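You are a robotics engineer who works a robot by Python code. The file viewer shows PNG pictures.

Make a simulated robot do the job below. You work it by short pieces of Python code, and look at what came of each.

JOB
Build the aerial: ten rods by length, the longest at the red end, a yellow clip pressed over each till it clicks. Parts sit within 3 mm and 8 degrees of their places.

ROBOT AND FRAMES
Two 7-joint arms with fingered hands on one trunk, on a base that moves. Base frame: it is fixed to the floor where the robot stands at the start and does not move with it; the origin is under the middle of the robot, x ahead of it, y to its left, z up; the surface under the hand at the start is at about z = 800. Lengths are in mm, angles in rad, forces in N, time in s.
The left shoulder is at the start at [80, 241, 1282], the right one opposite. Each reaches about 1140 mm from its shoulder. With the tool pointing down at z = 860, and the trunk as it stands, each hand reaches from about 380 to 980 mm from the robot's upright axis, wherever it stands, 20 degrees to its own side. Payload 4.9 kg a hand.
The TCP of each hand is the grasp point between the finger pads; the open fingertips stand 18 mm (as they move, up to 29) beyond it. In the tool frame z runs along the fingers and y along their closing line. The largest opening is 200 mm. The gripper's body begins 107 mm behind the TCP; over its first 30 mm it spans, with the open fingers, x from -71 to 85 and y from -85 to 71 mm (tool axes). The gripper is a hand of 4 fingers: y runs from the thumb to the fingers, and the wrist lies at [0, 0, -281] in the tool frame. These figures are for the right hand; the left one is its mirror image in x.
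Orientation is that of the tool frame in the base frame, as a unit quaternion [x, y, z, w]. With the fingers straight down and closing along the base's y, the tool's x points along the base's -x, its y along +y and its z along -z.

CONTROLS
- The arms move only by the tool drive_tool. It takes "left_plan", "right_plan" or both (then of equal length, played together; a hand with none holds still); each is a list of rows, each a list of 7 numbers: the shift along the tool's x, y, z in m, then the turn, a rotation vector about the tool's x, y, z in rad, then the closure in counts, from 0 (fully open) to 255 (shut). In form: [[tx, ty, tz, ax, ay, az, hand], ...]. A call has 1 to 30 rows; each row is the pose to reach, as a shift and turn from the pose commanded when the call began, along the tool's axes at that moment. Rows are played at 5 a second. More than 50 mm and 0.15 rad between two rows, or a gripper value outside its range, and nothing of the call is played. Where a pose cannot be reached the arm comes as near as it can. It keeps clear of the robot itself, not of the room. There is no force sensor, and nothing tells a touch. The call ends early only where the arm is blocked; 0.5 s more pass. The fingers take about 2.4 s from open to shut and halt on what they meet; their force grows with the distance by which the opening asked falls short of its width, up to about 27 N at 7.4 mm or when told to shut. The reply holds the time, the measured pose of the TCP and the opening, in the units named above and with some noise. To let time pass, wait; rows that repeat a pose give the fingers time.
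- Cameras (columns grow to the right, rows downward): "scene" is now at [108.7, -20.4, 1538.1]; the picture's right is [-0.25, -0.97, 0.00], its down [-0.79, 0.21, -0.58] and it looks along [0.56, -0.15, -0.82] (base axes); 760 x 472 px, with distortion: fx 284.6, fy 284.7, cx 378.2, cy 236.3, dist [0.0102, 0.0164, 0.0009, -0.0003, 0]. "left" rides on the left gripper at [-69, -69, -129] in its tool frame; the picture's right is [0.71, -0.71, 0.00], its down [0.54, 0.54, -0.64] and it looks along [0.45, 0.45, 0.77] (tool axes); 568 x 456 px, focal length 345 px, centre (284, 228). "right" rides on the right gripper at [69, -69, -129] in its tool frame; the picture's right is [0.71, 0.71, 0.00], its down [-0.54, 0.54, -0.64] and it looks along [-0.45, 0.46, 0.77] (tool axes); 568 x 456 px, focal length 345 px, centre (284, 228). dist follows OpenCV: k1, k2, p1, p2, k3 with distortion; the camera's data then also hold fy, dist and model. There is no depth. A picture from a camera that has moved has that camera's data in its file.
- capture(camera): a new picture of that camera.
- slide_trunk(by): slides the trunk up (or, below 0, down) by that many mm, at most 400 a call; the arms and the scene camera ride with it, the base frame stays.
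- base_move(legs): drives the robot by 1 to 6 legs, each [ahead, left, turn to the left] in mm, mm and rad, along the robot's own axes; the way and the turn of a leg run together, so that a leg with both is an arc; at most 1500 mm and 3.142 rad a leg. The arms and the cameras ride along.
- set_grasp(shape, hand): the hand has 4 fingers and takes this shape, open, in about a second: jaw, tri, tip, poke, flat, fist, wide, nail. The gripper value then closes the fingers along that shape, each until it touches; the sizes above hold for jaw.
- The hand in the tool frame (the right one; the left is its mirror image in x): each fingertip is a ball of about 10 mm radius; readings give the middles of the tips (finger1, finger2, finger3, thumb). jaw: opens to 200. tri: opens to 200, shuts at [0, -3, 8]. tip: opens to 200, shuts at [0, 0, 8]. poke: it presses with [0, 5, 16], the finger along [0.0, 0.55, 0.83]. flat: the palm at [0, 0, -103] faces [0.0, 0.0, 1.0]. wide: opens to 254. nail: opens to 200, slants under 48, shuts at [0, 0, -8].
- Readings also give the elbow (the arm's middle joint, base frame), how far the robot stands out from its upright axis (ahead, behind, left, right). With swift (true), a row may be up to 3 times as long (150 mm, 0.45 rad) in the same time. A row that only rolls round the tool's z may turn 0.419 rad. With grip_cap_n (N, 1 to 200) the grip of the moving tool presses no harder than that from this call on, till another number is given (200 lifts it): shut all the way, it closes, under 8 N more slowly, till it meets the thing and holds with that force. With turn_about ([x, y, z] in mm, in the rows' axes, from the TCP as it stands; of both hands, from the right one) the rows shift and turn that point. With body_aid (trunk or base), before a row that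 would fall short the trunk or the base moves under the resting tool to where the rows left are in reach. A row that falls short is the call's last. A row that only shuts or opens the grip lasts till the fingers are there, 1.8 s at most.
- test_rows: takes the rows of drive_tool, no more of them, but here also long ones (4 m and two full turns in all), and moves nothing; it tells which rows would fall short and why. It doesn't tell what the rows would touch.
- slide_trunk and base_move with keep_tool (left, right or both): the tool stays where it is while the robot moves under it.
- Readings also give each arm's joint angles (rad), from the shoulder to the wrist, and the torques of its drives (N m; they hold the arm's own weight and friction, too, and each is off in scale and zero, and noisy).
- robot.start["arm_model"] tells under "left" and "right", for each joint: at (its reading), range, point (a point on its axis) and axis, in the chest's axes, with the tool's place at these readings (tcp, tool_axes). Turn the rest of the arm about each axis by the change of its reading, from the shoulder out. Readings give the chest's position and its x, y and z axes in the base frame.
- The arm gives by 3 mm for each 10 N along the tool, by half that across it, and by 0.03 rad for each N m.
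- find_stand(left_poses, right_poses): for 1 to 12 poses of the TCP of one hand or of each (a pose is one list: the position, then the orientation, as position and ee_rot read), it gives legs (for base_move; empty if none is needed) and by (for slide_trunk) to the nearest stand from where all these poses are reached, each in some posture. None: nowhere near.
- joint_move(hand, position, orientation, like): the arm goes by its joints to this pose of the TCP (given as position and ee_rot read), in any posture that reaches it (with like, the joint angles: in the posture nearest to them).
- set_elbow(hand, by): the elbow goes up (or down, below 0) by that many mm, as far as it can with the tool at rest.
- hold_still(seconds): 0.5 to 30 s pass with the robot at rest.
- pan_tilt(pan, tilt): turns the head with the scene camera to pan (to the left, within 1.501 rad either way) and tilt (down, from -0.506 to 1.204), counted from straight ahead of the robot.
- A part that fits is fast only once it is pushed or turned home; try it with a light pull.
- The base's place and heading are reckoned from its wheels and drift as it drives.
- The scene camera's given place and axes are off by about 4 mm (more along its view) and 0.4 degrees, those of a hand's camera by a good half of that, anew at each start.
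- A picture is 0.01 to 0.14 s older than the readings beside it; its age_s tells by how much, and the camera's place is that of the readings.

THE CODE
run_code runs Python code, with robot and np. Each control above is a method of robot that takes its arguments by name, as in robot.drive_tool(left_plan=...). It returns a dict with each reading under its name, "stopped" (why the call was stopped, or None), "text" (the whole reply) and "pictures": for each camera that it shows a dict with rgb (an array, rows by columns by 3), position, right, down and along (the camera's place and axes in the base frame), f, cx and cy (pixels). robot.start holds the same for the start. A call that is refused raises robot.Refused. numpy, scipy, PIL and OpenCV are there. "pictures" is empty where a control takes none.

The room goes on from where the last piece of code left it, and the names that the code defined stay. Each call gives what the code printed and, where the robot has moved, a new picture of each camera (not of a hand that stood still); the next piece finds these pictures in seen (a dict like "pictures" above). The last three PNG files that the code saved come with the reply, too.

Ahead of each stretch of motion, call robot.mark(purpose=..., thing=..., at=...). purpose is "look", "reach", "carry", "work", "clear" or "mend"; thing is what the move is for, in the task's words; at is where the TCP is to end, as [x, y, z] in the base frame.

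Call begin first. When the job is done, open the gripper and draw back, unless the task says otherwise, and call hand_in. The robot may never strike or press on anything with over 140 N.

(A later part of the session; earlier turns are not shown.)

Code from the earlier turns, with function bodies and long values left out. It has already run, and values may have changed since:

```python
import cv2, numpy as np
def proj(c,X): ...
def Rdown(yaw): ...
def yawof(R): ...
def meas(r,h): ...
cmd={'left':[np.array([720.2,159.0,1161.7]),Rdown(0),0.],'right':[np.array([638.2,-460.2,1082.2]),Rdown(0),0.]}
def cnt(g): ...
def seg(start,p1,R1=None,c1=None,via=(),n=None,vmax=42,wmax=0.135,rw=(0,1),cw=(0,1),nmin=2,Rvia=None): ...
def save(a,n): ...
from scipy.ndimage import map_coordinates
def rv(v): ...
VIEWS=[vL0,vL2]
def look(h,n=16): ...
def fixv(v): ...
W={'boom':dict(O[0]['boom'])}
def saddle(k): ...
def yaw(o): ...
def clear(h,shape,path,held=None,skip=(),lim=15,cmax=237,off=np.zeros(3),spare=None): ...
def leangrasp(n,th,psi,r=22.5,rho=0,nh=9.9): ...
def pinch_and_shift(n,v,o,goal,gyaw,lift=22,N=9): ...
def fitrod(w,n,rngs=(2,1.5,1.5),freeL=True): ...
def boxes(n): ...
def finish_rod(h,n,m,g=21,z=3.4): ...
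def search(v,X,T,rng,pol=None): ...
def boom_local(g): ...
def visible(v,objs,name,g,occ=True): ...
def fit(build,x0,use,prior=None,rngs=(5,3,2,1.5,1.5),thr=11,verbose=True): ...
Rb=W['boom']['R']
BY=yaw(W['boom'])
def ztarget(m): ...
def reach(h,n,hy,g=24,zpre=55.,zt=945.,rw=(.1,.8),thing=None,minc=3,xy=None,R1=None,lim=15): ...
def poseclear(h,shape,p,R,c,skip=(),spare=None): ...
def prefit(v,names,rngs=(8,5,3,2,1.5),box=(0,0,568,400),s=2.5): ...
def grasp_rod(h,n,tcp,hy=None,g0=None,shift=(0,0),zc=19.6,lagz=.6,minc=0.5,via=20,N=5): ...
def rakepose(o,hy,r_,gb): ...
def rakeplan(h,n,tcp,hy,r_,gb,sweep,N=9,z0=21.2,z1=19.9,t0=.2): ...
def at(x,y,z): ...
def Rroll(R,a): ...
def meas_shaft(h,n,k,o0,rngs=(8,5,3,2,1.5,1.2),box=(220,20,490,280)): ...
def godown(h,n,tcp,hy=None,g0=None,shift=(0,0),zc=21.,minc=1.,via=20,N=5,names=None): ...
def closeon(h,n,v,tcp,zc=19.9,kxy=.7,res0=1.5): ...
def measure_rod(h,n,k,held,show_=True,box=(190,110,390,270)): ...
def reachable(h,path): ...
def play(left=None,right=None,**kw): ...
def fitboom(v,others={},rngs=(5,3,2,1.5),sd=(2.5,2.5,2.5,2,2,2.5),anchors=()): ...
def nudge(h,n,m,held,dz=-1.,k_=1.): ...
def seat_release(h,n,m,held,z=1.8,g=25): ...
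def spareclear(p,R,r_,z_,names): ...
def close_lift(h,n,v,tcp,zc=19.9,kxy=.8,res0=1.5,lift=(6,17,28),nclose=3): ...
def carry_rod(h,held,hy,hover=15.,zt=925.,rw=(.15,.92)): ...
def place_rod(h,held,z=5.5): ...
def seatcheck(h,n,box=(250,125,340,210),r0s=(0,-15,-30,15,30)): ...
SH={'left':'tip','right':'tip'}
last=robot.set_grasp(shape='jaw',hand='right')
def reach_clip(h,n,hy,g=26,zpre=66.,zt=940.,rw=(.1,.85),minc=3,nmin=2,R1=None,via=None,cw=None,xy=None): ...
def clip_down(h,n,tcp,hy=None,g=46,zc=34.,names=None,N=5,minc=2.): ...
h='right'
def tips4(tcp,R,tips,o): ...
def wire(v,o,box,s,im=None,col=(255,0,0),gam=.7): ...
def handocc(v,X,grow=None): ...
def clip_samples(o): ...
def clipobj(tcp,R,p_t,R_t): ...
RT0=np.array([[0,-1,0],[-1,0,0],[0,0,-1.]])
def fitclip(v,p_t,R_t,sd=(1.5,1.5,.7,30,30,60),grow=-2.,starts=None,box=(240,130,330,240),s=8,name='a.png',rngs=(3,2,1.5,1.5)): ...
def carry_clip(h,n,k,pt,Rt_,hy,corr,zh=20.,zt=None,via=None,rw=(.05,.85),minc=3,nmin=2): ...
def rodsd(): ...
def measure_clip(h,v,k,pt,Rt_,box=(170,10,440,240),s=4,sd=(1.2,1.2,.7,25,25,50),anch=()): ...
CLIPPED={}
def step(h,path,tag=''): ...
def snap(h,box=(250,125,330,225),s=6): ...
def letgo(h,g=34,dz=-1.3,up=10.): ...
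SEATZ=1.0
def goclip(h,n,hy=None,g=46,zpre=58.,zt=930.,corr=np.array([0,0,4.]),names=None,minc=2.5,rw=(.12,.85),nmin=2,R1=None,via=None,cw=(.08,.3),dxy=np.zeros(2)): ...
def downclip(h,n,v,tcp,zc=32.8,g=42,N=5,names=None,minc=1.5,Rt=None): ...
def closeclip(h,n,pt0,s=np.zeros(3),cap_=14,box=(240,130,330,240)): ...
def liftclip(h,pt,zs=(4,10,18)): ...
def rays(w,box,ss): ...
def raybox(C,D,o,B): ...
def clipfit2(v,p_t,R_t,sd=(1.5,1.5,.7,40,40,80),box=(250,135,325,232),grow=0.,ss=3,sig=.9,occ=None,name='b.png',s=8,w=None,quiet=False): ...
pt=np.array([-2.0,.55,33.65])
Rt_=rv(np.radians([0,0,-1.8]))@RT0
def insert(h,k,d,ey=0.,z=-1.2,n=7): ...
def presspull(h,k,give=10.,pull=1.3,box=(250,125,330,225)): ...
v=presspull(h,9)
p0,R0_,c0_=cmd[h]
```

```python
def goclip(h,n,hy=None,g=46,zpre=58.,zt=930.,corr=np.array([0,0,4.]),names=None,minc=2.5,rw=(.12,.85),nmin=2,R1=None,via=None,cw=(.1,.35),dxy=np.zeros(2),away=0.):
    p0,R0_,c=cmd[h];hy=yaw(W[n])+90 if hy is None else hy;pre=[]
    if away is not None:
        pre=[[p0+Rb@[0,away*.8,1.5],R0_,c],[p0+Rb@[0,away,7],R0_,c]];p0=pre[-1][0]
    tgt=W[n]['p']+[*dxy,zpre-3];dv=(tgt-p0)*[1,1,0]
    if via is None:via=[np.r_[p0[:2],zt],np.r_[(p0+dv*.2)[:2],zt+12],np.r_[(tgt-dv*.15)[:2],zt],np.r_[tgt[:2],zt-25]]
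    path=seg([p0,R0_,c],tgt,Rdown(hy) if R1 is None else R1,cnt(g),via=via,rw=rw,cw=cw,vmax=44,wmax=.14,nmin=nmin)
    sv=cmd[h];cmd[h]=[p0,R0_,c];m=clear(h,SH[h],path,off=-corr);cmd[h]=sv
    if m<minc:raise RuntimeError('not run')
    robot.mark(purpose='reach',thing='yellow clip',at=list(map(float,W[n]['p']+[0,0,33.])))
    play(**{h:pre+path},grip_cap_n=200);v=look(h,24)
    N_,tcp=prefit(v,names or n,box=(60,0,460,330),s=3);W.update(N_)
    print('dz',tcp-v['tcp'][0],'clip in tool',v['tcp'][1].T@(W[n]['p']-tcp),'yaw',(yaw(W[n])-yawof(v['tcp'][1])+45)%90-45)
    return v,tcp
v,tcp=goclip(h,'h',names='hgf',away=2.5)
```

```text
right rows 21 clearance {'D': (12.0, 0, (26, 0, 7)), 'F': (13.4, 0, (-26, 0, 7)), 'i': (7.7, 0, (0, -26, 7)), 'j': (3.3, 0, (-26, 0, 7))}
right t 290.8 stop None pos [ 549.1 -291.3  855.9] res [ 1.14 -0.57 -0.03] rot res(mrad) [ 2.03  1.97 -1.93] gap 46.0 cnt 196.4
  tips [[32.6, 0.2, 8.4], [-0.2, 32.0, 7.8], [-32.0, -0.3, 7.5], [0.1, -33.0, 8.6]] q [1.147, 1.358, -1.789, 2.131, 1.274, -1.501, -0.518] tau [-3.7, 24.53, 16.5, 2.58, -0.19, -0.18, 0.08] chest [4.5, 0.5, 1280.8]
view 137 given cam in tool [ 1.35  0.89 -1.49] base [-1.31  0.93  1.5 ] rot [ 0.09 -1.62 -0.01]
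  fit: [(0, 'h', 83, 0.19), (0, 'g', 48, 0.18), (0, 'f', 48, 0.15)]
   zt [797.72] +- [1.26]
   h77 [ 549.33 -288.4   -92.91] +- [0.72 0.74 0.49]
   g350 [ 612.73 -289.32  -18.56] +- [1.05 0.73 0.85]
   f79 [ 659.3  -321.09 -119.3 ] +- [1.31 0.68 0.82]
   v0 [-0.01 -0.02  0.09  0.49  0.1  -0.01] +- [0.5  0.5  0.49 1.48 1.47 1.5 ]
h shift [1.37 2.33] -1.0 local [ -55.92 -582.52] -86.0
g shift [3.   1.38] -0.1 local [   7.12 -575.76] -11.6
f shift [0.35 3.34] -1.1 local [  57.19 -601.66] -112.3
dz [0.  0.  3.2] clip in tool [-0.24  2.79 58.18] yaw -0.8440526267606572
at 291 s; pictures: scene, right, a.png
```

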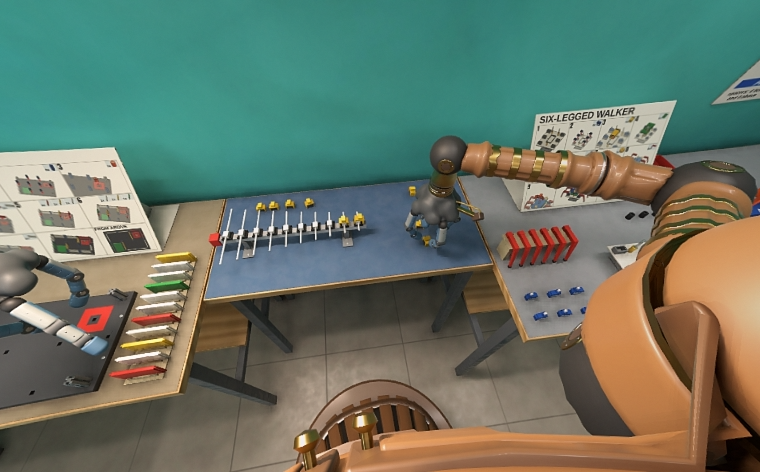

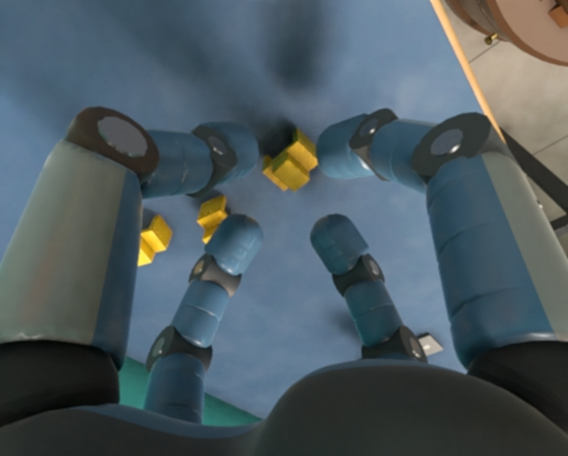

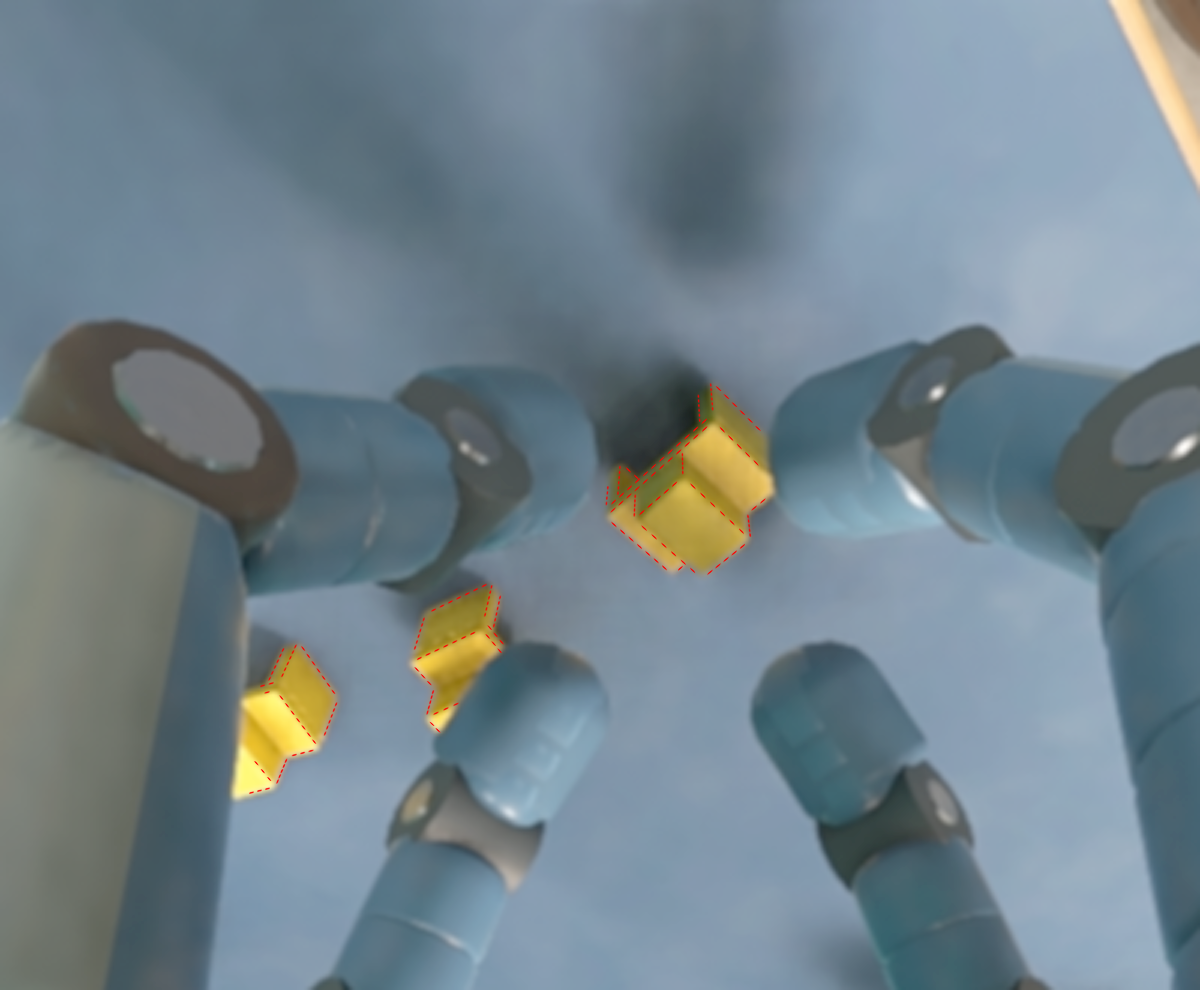

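```python
v,tcp=downclip(h,'h',v,tcp,names='hgf',g=46,zc=33.)
```

```text
right rows 5 clearance {'g': (4.9, 4, (-43, 0, -5)), 'h': (10.0, 4, (-33, 0, 8)), 'table': (15.0, 4, (33, 0, 8))}
right t 292.0 stop None pos [ 547.7 -287.8  830.6] res [ 0.33  0.92 -0.15] rot res(mrad) [8.04 1.8  2.8 ] gap 46.0 cnt 196.4
  tips [[32.6, 0.2, 8.4], [-0.2, 32.0, 7.8], [-32.0, -0.3, 7.5], [0.1, -33.0, 8.6]] q [1.15, 1.323, -1.827, 2.112, 1.229, -1.477, -0.517] tau [-3.31, 24.14, 16.0, 3.2, -0.11, -0.2, 0.11] chest [4.4, 0.4, 1280.8]
view 138 given cam in tool [ 2.14  0.01 -1.8 ] base [-2.13  0.09  1.8 ] rot [ 1.1  -1.26  1.17]
  fit: [(0, 'h', 93, 0.16), (0, 'g', 36, 0.11), (0, 'f', 19, 0.13)]
   zt [797.33] +- [1.12]
   h434 [ 549.35 -287.03  -92.45] +- [0.71 0.72 0.44]
   g12 [ 612.58 -288.43  -16.95] +- [1.04 0.71 0.88]
   f356 [ 659.68 -320.16 -118.72] +- [1.36 0.71 2.31]
   v0 [-0.   -0.01  0.1   0.3  -0.01 -0.01] +- [0.5  0.5  0.49 1.47 1.46 1.5 ]
h shift [0.02 1.37] 0.5 local [ -56.07 -581.15] -85.5
g shift [-0.14  0.88] 1.6 local [   6.87 -574.9 ] -10.0
f shift [0.39 0.93] 0.6 local [  57.46 -600.69] -111.8
dz [0.  0.  3.6] clip in tool [-1.68  0.58 33.28] yaw 0.18679054516773874 height by the first dz 32.876767177140664
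at 292 s; pictures: scene, right, a.png
```

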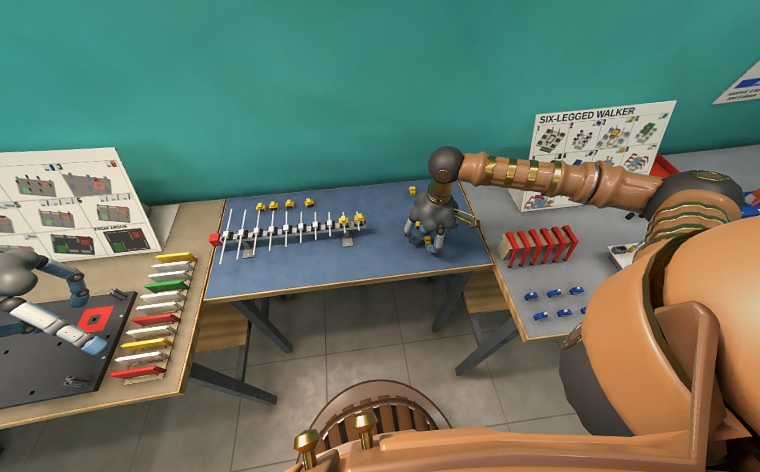

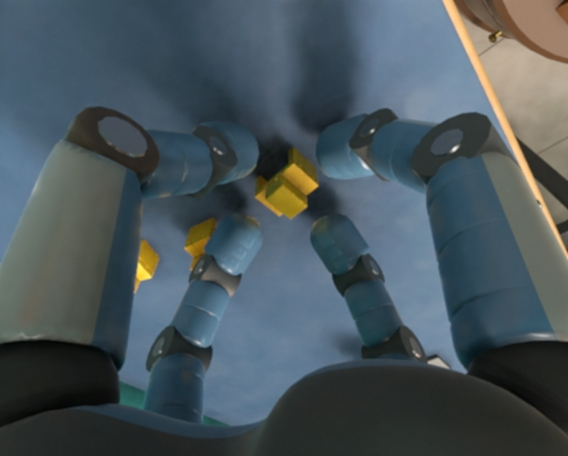

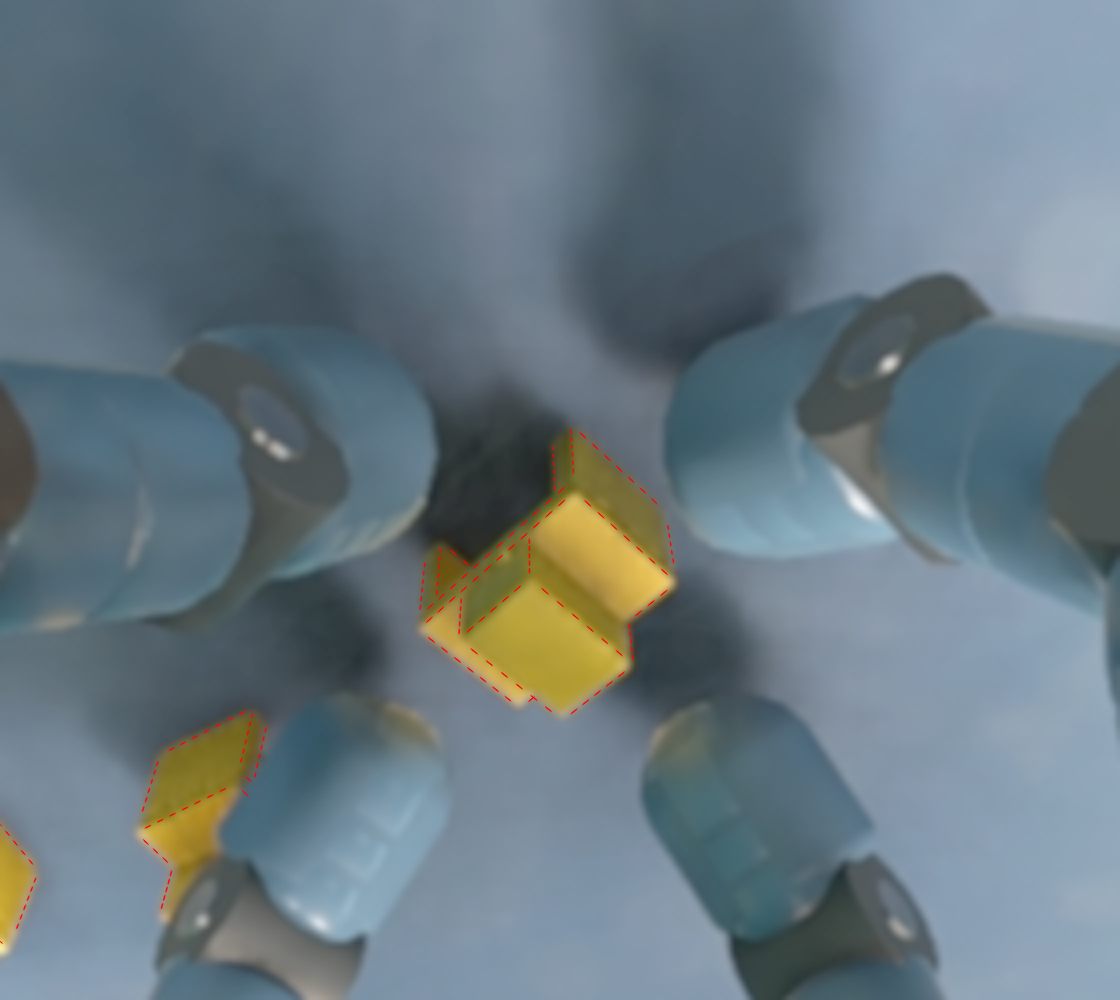

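```python
def closeclip(h,n,pt0,s=np.zeros(3),cap_=14,box=(240,130,330,240)):
    p0,R0_,c=cmd[h];p1=p0+R0_@s
    robot.mark(purpose='reach',thing='yellow clip',at=list(map(float,W[n]['p']+[0,0,33])))
    play(**{h:[[p1,R0_,cnt(37)],[p1+[0,0,-.4],R0_,cnt(28)],[p1+[0,0,-.4],R0_,cnt(14)]]},grip_cap_n=cap_);v=look(h,24)
    pt,Rt=fitclip(v,pt0,RT0,sd=(1.2,1.2,.7,20,20,50),box=box);return v,pt,Rt
v,pt,Rt2=closeclip(h,'h',np.array([-1.1,.6,33.3]),s=np.array([-.9,-.2,0]))
```

```text
right t 294.9 stop None pos [ 548.6 -289.   831.4] res [ 0.34 -0.04  1.05] rot res(mrad) [ 8.  -0.2  2.8] gap 26.9 cnt 237.1
  tips [[17.4, 0.4, 3.2], [-0.5, 15.0, 5.5], [-17.9, 0.5, 4.1], [-0.2, -18.0, 6.6]] q [1.15, 1.323, -1.826, 2.11, 1.23, -1.477, -0.518] tau [-3.18, 24.32, 15.16, 2.7, -0.12, -0.27, 0.12] chest [4.2, 0.5, 1280.9]
view 139 given cam in tool [ 0.96 -0.35 -0.75] base [-0.98 -0.32  0.74] rot [ 2.4   0.51 -0.03]
  clip fit 32 0.15 in tool [-1.65  0.67 33.08] rot(deg, tool) [ 0.29  0.59 -4.52] sd [ 0.4   0.54  0.65 15.91 13.14 20.5 ] others [(28, 0.12, np.float64(0.4)), (25, 0.24, np.float64(0.2)), (22, 0.14, np.float64(0.7)), (23, 0.23, np.float64(0.6))]
at 295 s; pictures: scene, right, a.png
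```

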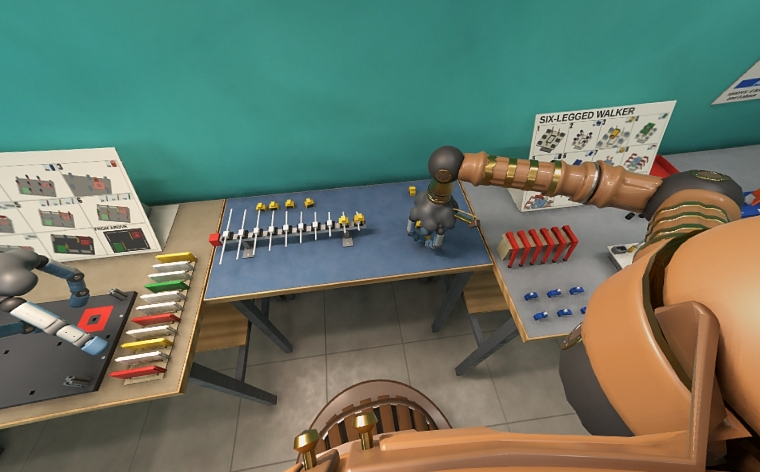

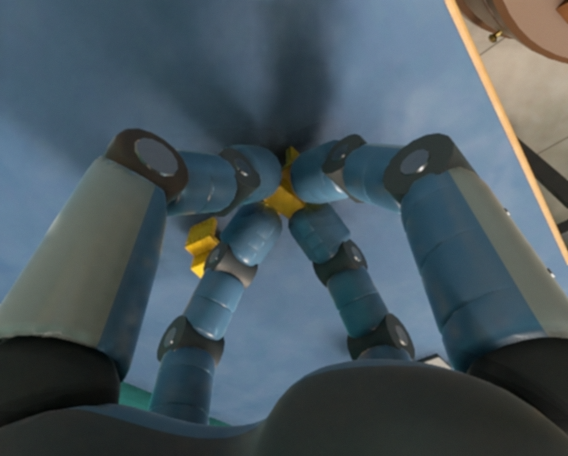

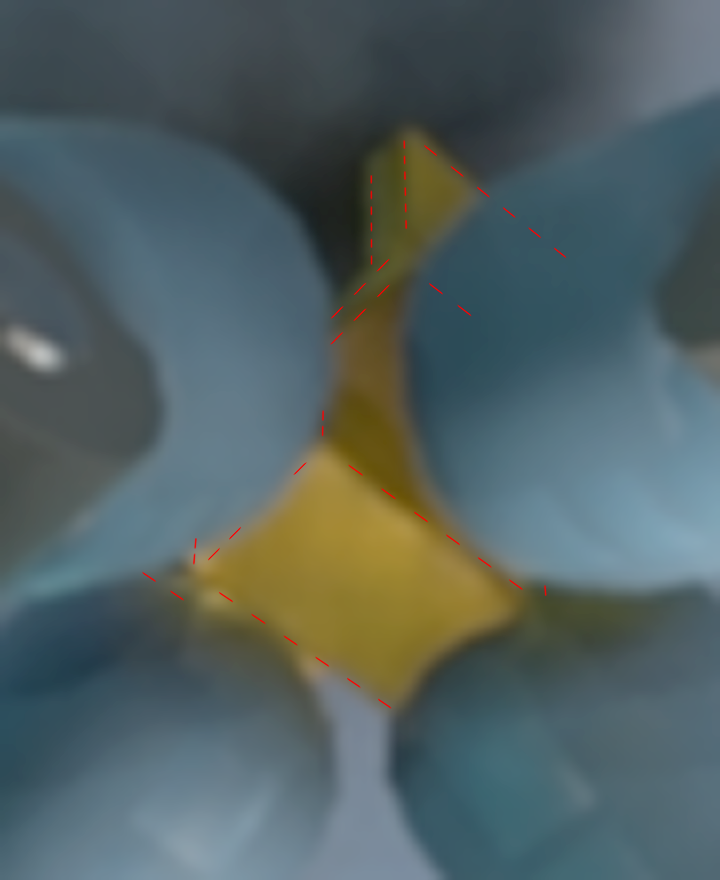

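```python
def knobyaw(v,pt,R_t=RT0,show_=False):
    w=fixv(v);p,R=v['tcp'];L=v['rgb'][...,:2].astype(float).mean(-1);out=[]
    ct=R.T@(w['position']-p);sx=np.sign(ct[0]);sy=np.sign(ct[1])
    for side,(a,b) in ((sx,(.12,.62)),(-sx,(.2,.9))):
        def edge(dy):
            Rt=rv(np.radians([0,0,dy]));t=np.linspace(a,b,14)
            return proj(w,p+(pt+np.array([[side*6,sy*8.9*(1-2*s),-27.] for s in t])@(Rt@R_t@RT0.T).T)@R.T)
        u=edge(0);t=u[-1]-u[0];ln=np.linalg.norm(t);t/=ln;nn=np.array([-t[1],t[0]]);u2=edge(2);t2=u2[-1]-u2[0];sens=np.degrees(np.arctan2(t2@nn,t2@t))/2
        s=np.arange(-4,4.01,.1);q=u[:,None]+s[None,:,None]*nn;P=map_coordinates(L,[q[...,1],q[...,0]],order=3);gd=np.abs(P[:,12:]-P[:,:-12]);off=s[6:-6][gd.argmax(1)]
        xx=np.linspace(0,ln,14);k=np.ones(14,bool)
        for it in range(3):c=np.polyfit(xx[k],off[k],1);e=off-np.polyval(c,xx);k=np.abs(e)<max(.25,2*np.median(np.abs(e)))
        out.append((round(np.degrees(np.arctan(c[0]))/sens,1),round(float(np.std(e[k])),2),int(k.sum()),round(float(np.mean(off[k])),2)))
    print('  knob yaw (deg, rms, n, offset px)',[tuple(map(float,o)) for o in out]);return out
for i,pp in ((138,(-1.68,.58,33.28)),(139,pt),(131,(-.29,.41,31.9)),(132,(-1.7,.1,32.8)),(134,(-1.66,.44,33.57)),(136,(-1.94,-.12,34)),(118,(-1.2,1.2,33.3)),(121,(-1.23,.57,33.7)),(128,(-1.12,-.17,33.74)),(129,(-1,0,33.7))):
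    print(i,end='');knobyaw(VIEWS[i],np.array(pp))
```

```text
138  knob yaw (deg, rms, n, offset px) [(0.1, 0.09, 14.0, -0.43), (-12.3, 0.83, 12.0, 2.12)]
139  knob yaw (deg, rms, n, offset px) [(-2.9, 0.11, 14.0, 1.66), (-1.7, 1.15, 14.0, 1.89)]
131  knob yaw (deg, rms, n, offset px) [(-0.5, 0.08, 14.0, -0.63), (-13.7, 0.8, 11.0, 1.85)]
132  knob yaw (deg, rms, n, offset px) [(-0.5, 0.1, 13.0, 0.47), (1.9, 0.09, 13.0, -0.42)]
134  knob yaw (deg, rms, n, offset px) [(3.9, 0.12, 13.0, 1.28), (1.2, 0.09, 13.0, 0.45)]
136  knob yaw (deg, rms, n, offset px) [(1.2, 0.11, 14.0, 0.48), (-0.5, 0.08, 14.0, -0.1)]
118  knob yaw (deg, rms, n, offset px) [(-0.8, 0.09, 14.0, 1.24), (-7.2, 0.44, 11.0, 0.75)]
121  knob yaw (deg, rms, n, offset px) [(2.0, 0.07, 14.0, 0.99), (-0.7, 0.1, 14.0, 0.19)]
128  knob yaw (deg, rms, n, offset px) [(1.7, 0.1, 13.0, 0.96), (-0.3, 0.08, 14.0, 0.24)]
129  knob yaw (deg, rms, n, offset px) [(-0.5, 0.06, 14.0, -1.91), (1.2, 0.07, 14.0, -2.24)]
at 295 s; pictures: none, as the robot has not moved
```

```python
pt=np.array([-1.7,.7,33.6]);Rt_=rv(np.radians([0,0,-2.5]))@RT0
v=carry_clip(h,'h',8,pt,Rt_,BY-90,np.array([-1.3,2.6,4.9]),zh=17,zt=952,rw=(.12,.88))
w,pt2,Rt2,d,e=measure_clip(h,v,8,pt,Rt_);knobyaw(v,pt2);
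```

```text
right rows 21 clearance {'table': (1.8, 0, (10, 7, 31)), 'i': (12.7, 17, (-13, -5, 31)), 'D': (5.2, 20, (-13, -5, 31)), 'boom': (10.8, 20, (10, 7, 31))}
right t 299.4 stop None pos [640.1 -10.2 913.4] res [-0.52 -0.37  0.99] rot res(mrad) [7.16 0.83 0.79] gap 25.7 cnt 237.2
  tips [[15.6, 0.2, 5.1], [-0.5, 15.0, 5.5], [-16.8, 0.8, 4.7], [-0.2, -18.0, 6.6]] q [0.468, 1.288, -1.51, 1.78, 1.304, -1.676, 1.45] tau [-1.84, 28.73, 17.63, 2.45, -0.08, -0.11, 0.12] chest [5.0, 2.3, 1281.6]
view 140 given cam in tool [ 1.2  -1.94 -2.78] base [-1.71  1.48  2.79] rot [ 1.78 -1.98  1.82]
  boom fit 89 0.12 correction [-0.91  3.05  4.55 -0.86 -0.73  2.7 ] others [(89, np.float64(0.0)), (89, np.float64(0.0)), (89, np.float64(0.0)), (77, np.float64(0.1)), (50, np.float64(3.9))]
  clip fit 39 0.15 in tool [-1.7   0.3  33.64] rot(deg, tool) [ 1.04  0.91 -2.2 ] sd [ 0.38  0.54  0.64 16.31 12.21 18.53] others [(39, 0.16, np.float64(0.0)), (38, 0.17, np.float64(0.1)), (38, 0.18, np.float64(0.0)), (34, 0.13, np.float64(0.0))]
clip rel saddle [-0.56  0.29 17.59] [-0.09 -1.07 -1.28]
by the prior grip [-0.16  0.28 17.63] [ 0.2  -0.05 -0.36]
  knob yaw (deg, rms, n, offset px) [(1.1, 0.09, 14.0, 1.39), (-1.1, 0.08, 14.0, 0.64)]
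at 299 s; pictures: scene, right, b.png, a.png
```

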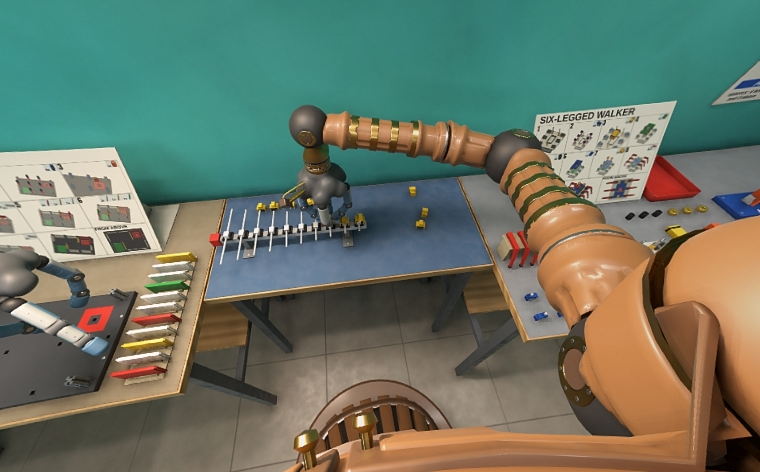

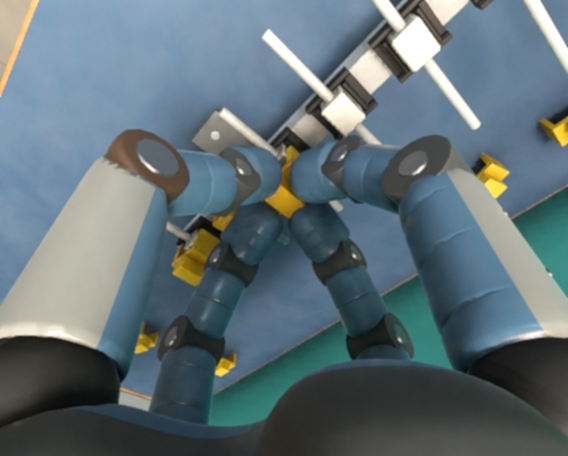

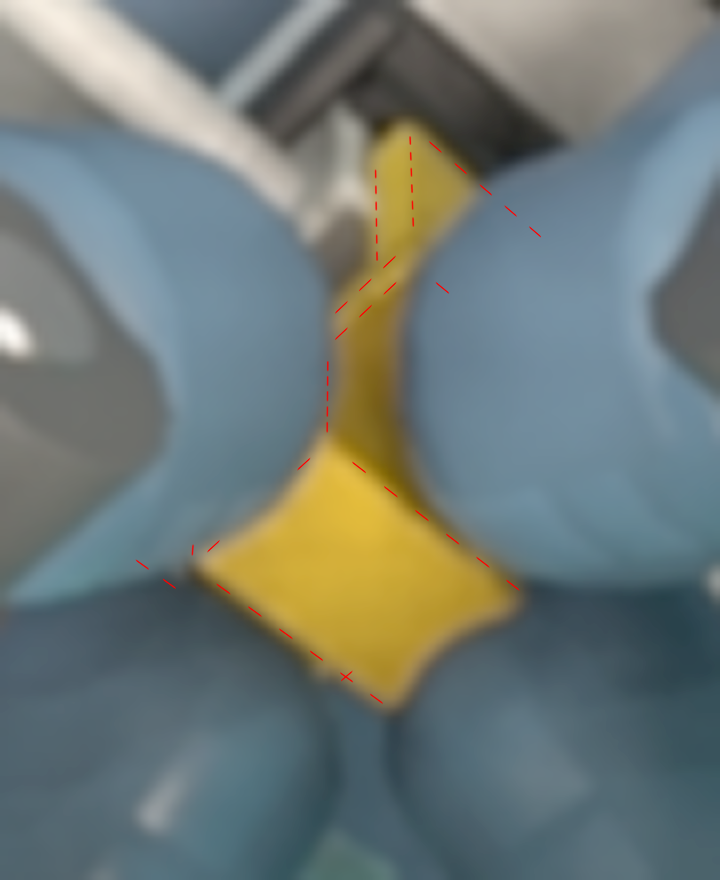

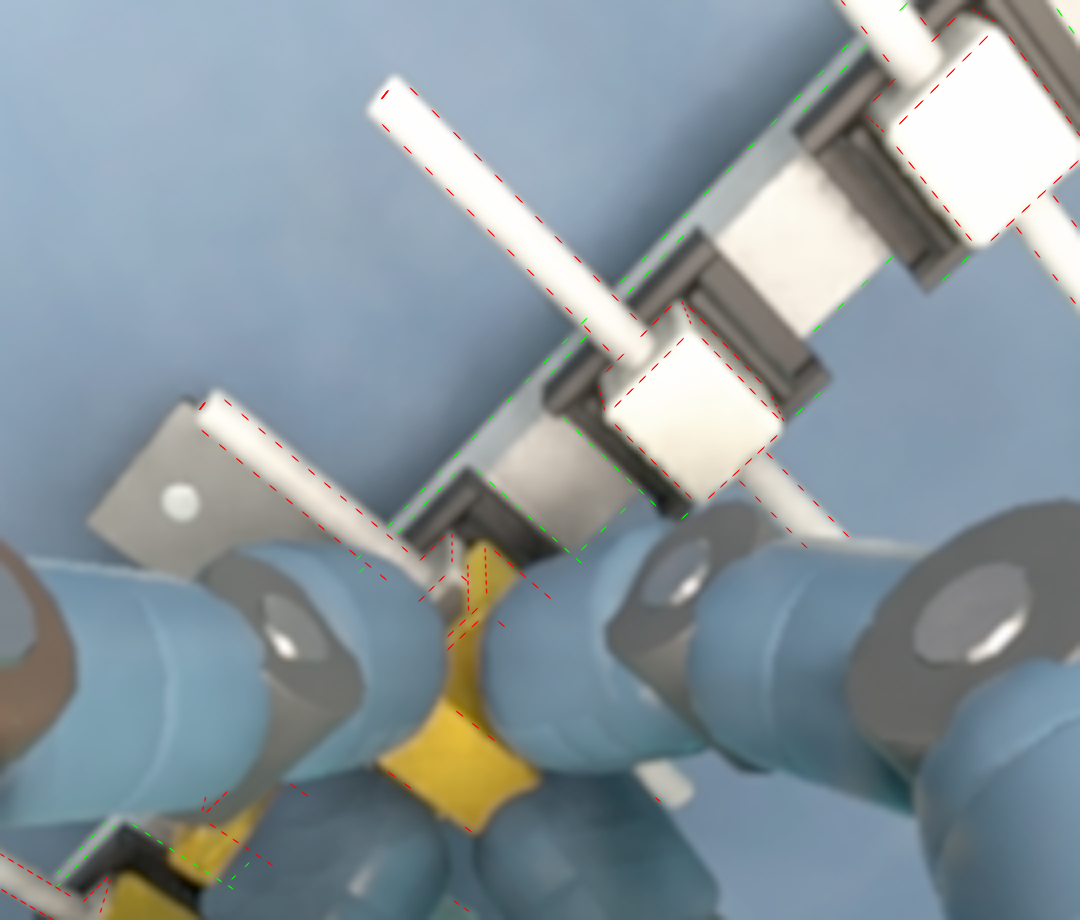

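```python
v=insert(h,8,np.array([-.1,.25,17.3]),ey=-.8)
w,pt2,Rt2,d,e=measure_clip(h,v,8,pt,Rt_,sd=(1.2,1.2,1.5,30,30,50))
```

```text
right t 301.1 stop None pos [640.4  -9.4 897.1] res [-0.29  0.69  3.19] rot res(mrad) [ 8.46 -0.64  0.93] gap 25.9 cnt 237.2
  tips [[15.6, 0.2, 5.1], [-0.5, 15.0, 5.5], [-16.8, 0.8, 4.7], [-0.7, -17.8, 5.1]] q [0.468, 1.269, -1.525, 1.768, 1.281, -1.66, 1.431] tau [-2.74, 26.52, 14.36, 2.51, 0.26, -0.37, 0.14] chest [4.7, 2.4, 1281.7]
view 141 given cam in tool [ 0.85 -1.45 -0.57] base [-1.31  1.05  0.58] rot [-1.72  0.18 -2.21]
  boom fit 90 0.09 correction [-0.55  2.53  4.69 -0.66 -0.5  -0.37] others [(90, np.float64(0.0)), (90, np.float64(0.0)), (90, np.float64(0.0)), (90, np.float64(0.0)), (65, np.float64(2.1))]
  clip fit 37 0.16 in tool [-1.8   0.69 33.1 ] rot(deg, tool) [ 1.28 -0.66 -3.7 ] sd [ 0.53  0.63  1.09 16.16 14.16 18.35] others [(36, 0.16, np.float64(0.0)), (35, 0.15, np.float64(0.4)), (35, 0.16, np.float64(0.4)), (35, 0.19, np.float64(0.8))]
clip rel saddle [0.5  0.6  1.97] [ 2.04 -1.28  0.17]
by the prior grip [0.52 0.7  1.47] [ 0.83  0.02 -0.45]
at 301 s; pictures: scene, right, b.png, a.png
```

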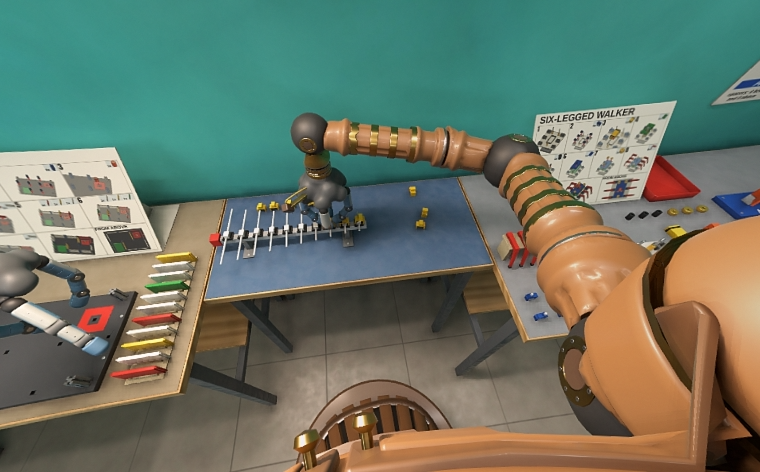

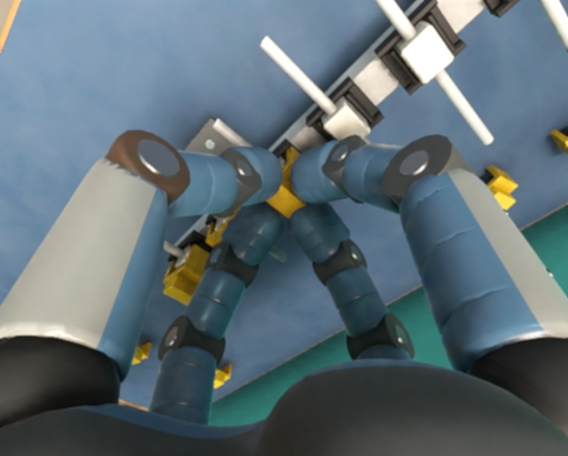

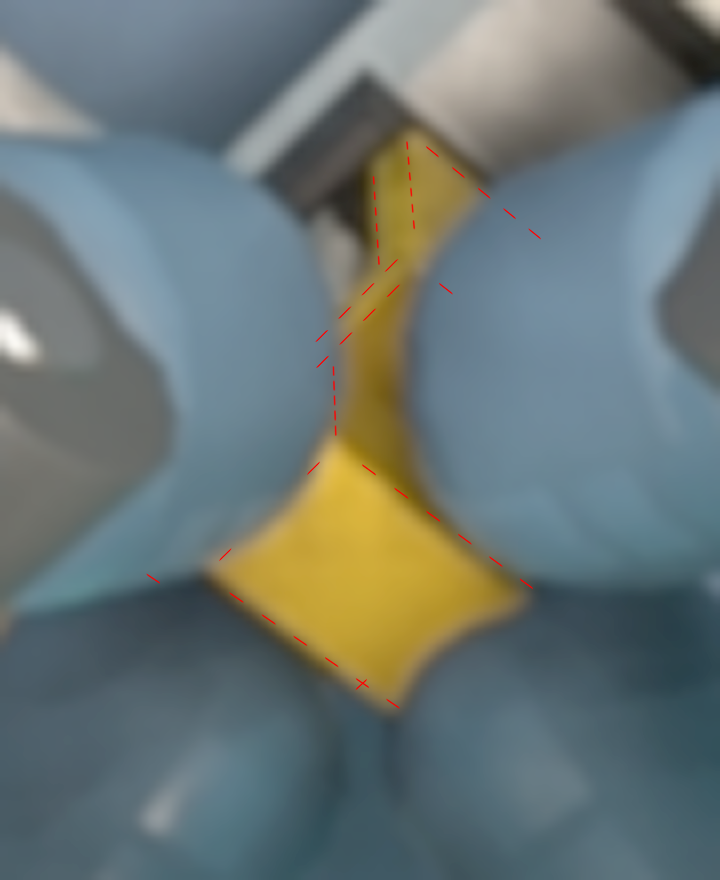

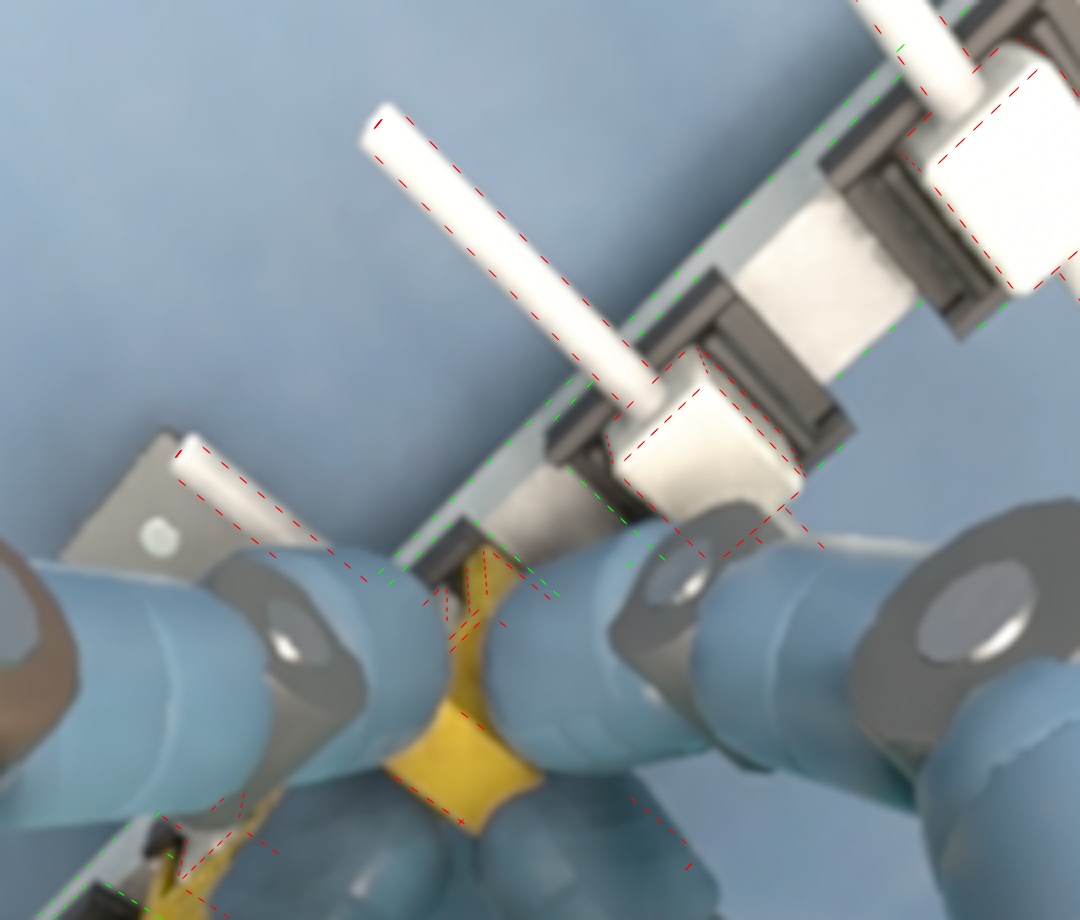

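```python
v=presspull(h,8)
w,pt2,Rt2,d,e=measure_clip(h,v,8,pt,Rt_,sd=(1.2,1.2,1.5,30,30,50))
```

```text
press t 301.9 cmd z 887.1 pos [640.4  -9.5 896.6] res [-0.29  0.59  9.5 ] tau [-2.68 20.44  8.47 -0.21] tips [3.9 5.5 3.7 5.1] [16.5  15.01 17.4  17.81]
pull  t 302.9 cmd z 898.4 pos [640.4  -9.6 897.1] res [-0.29  0.49 -1.25] tau [-1.61 30.41 19.64  3.8 ] tips [4.9 5.5 3.7 5.1] [17.4  15.01 17.4  17.81]
home 897.0 rise 0.05
view 142 given cam in tool [ 1.66 -1.7  -1.47] base [-1.44  1.89  1.48] rot [-1.19 -1.37 -2.64]
  boom fit 88 0.09 correction [-0.5   2.55  4.51 -0.51 -0.46  0.24] others [(88, np.float64(0.0)), (88, np.float64(0.0)), (88, np.float64(0.0)), (88, np.float64(0.0)), (66, np.float64(2.2))]
  clip fit 35 0.17 in tool [-1.87  0.15 33.77] rot(deg, tool) [ 1.68  0.4  -1.36] sd [ 0.53  0.68  1.1  20.22 14.16 21.84] others [(36, 0.2, np.float64(0.0)), (34, 0.17, np.float64(0.4)), (34, 0.18, np.float64(0.5)), (34, 0.19, np.float64(0.5))]
clip rel saddle [0.04 0.29 1.12] [-0.25 -1.66 -0.72]
by the prior grip [0.59 0.44 1.29] [ 0.87  0.02 -0.3 ]
at 303 s; pictures: scene, c.png, b.png, a.png
```

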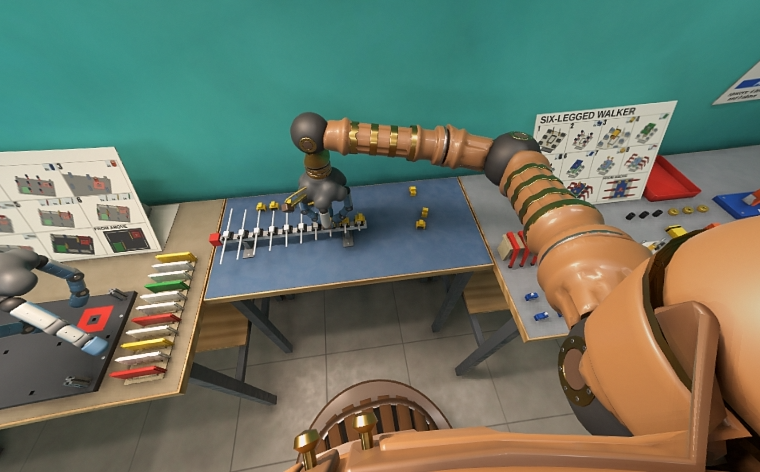

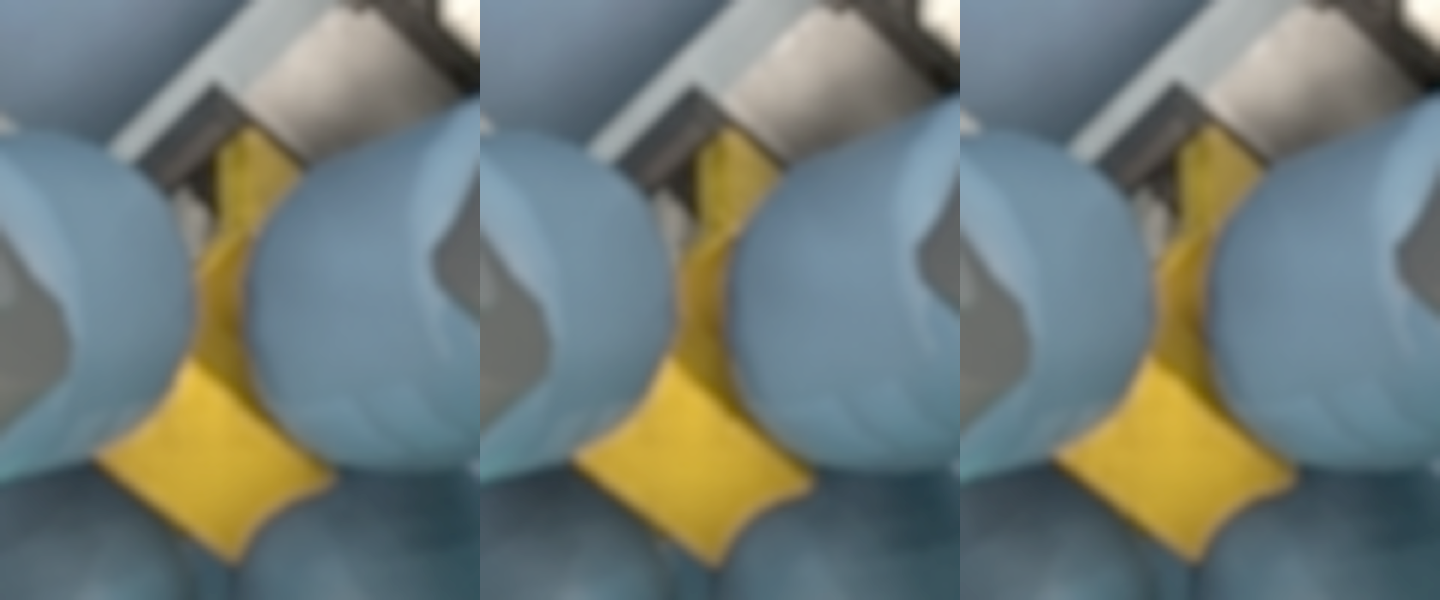

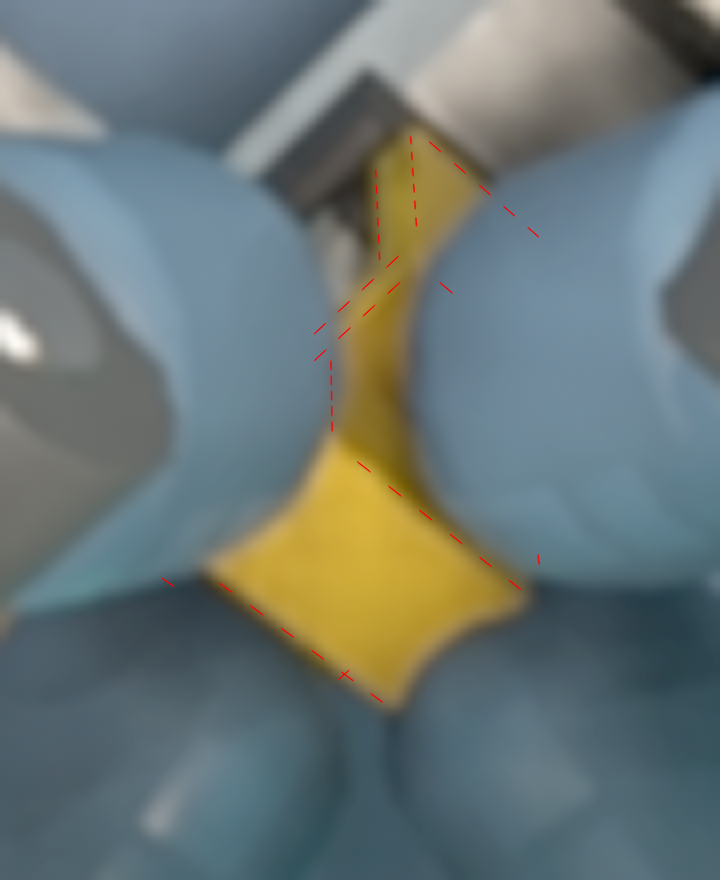

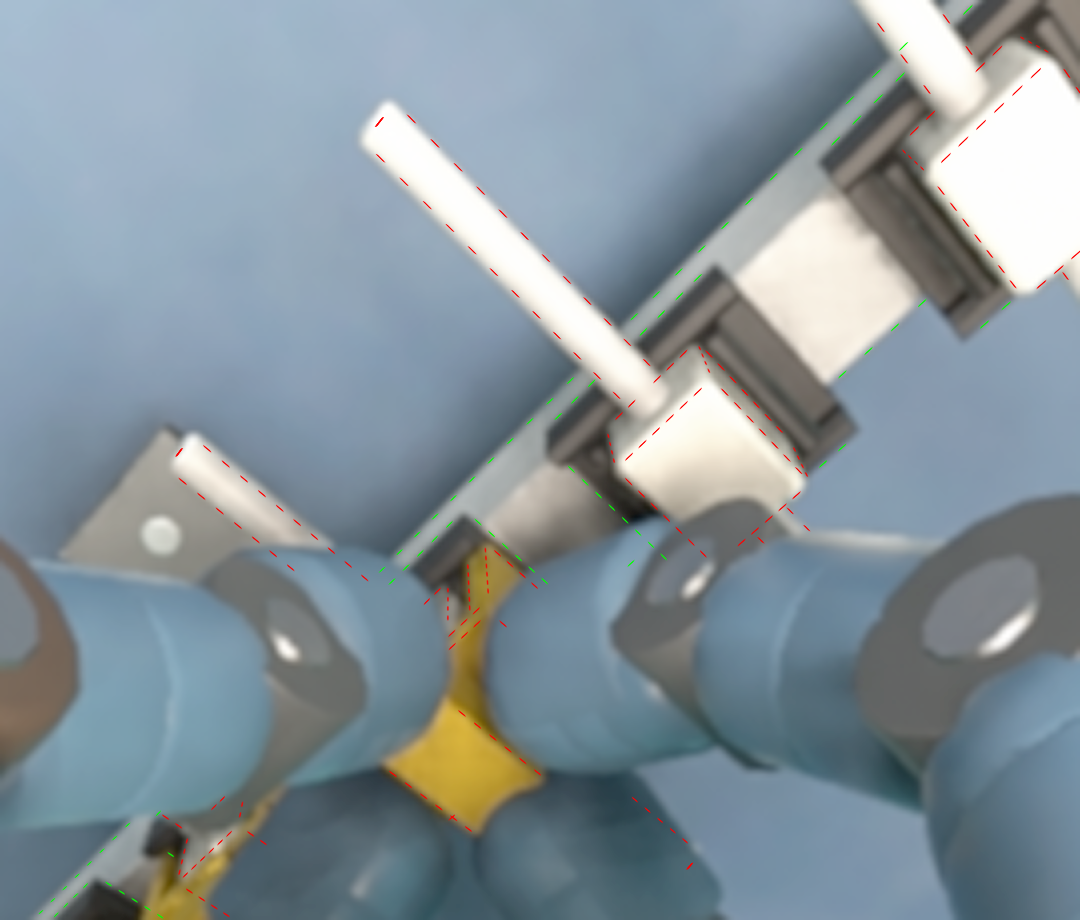

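```python
W['h']=dict(W['h'],p=saddle(8)+[0,0,SEATZ],R=Rb.copy());CLIPPED[8]='h'
def letgo(h,extra=4.,dz=-1.3,g=None):
    p0,R0_,c0_=cmd[h];g=g or last[h+'_finger_gap']+extra
    robot.mark(purpose='clear',thing='yellow clip',at=list(map(float,p0+[0,0,10])))
    r=play(**{h:[[p0+[0,0,dz],R0_,c0_],[p0+[0,0,dz],R0_,cnt(g)]]},grip_cap_n=200)
    rr=np.hypot(*np.array(r[h+'_fingertips'])[:,:2].T);print('tip radii',rr);return rr
for n,hy in (('g',yaw(W['g'])-90),('f',yaw(W['f'])+90)):
    for g in (46,42,38):print(n,round(hy,1),g,poseclear(h,'jaw',W[n]['p']+[0,0,33],Rdown(hy),cnt(g)))
rr=letgo(h)
save(snap(h,(220,100,360,250),6),'c.png')
```

```text
g -107.0 46 {'f': 3.3, 'g': 10.7}
g -107.0 42 {'f': 4.8, 'g': 8.8}
g -107.0 38 {'f': 6.1, 'g': 7.0}
f -28.7 46 {'f': 10.7, 'g': -0.7}
f -28.7 42 {'f': 8.8, 'g': 0.7}
f -28.7 38 {'f': 7.0, 'g': 2.2}
right t 303.9 stop None pos [640.   -9.2 899.3] res [-0.69  0.89  2.25] rot res(mrad) [ 5.64 -0.43  0.93] gap 29.6 cnt 216.2
  tips [[18.1, -0.2, 5.7], [1.7, 18.3, 5.1], [-17.8, 0.7, 4.5], [0.0, -19.5, 4.9]] q [0.468, 1.278, -1.532, 1.772, 1.288, -1.658, 1.436] tau [-3.04, 28.87, 17.08, 2.3, 0.12, -0.21, 0.14] chest [4.8, 2.3, 1282.4]
tip radii [18.1  18.38 17.81 19.5 ]
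at 304 s; pictures: scene, right, c.png
```

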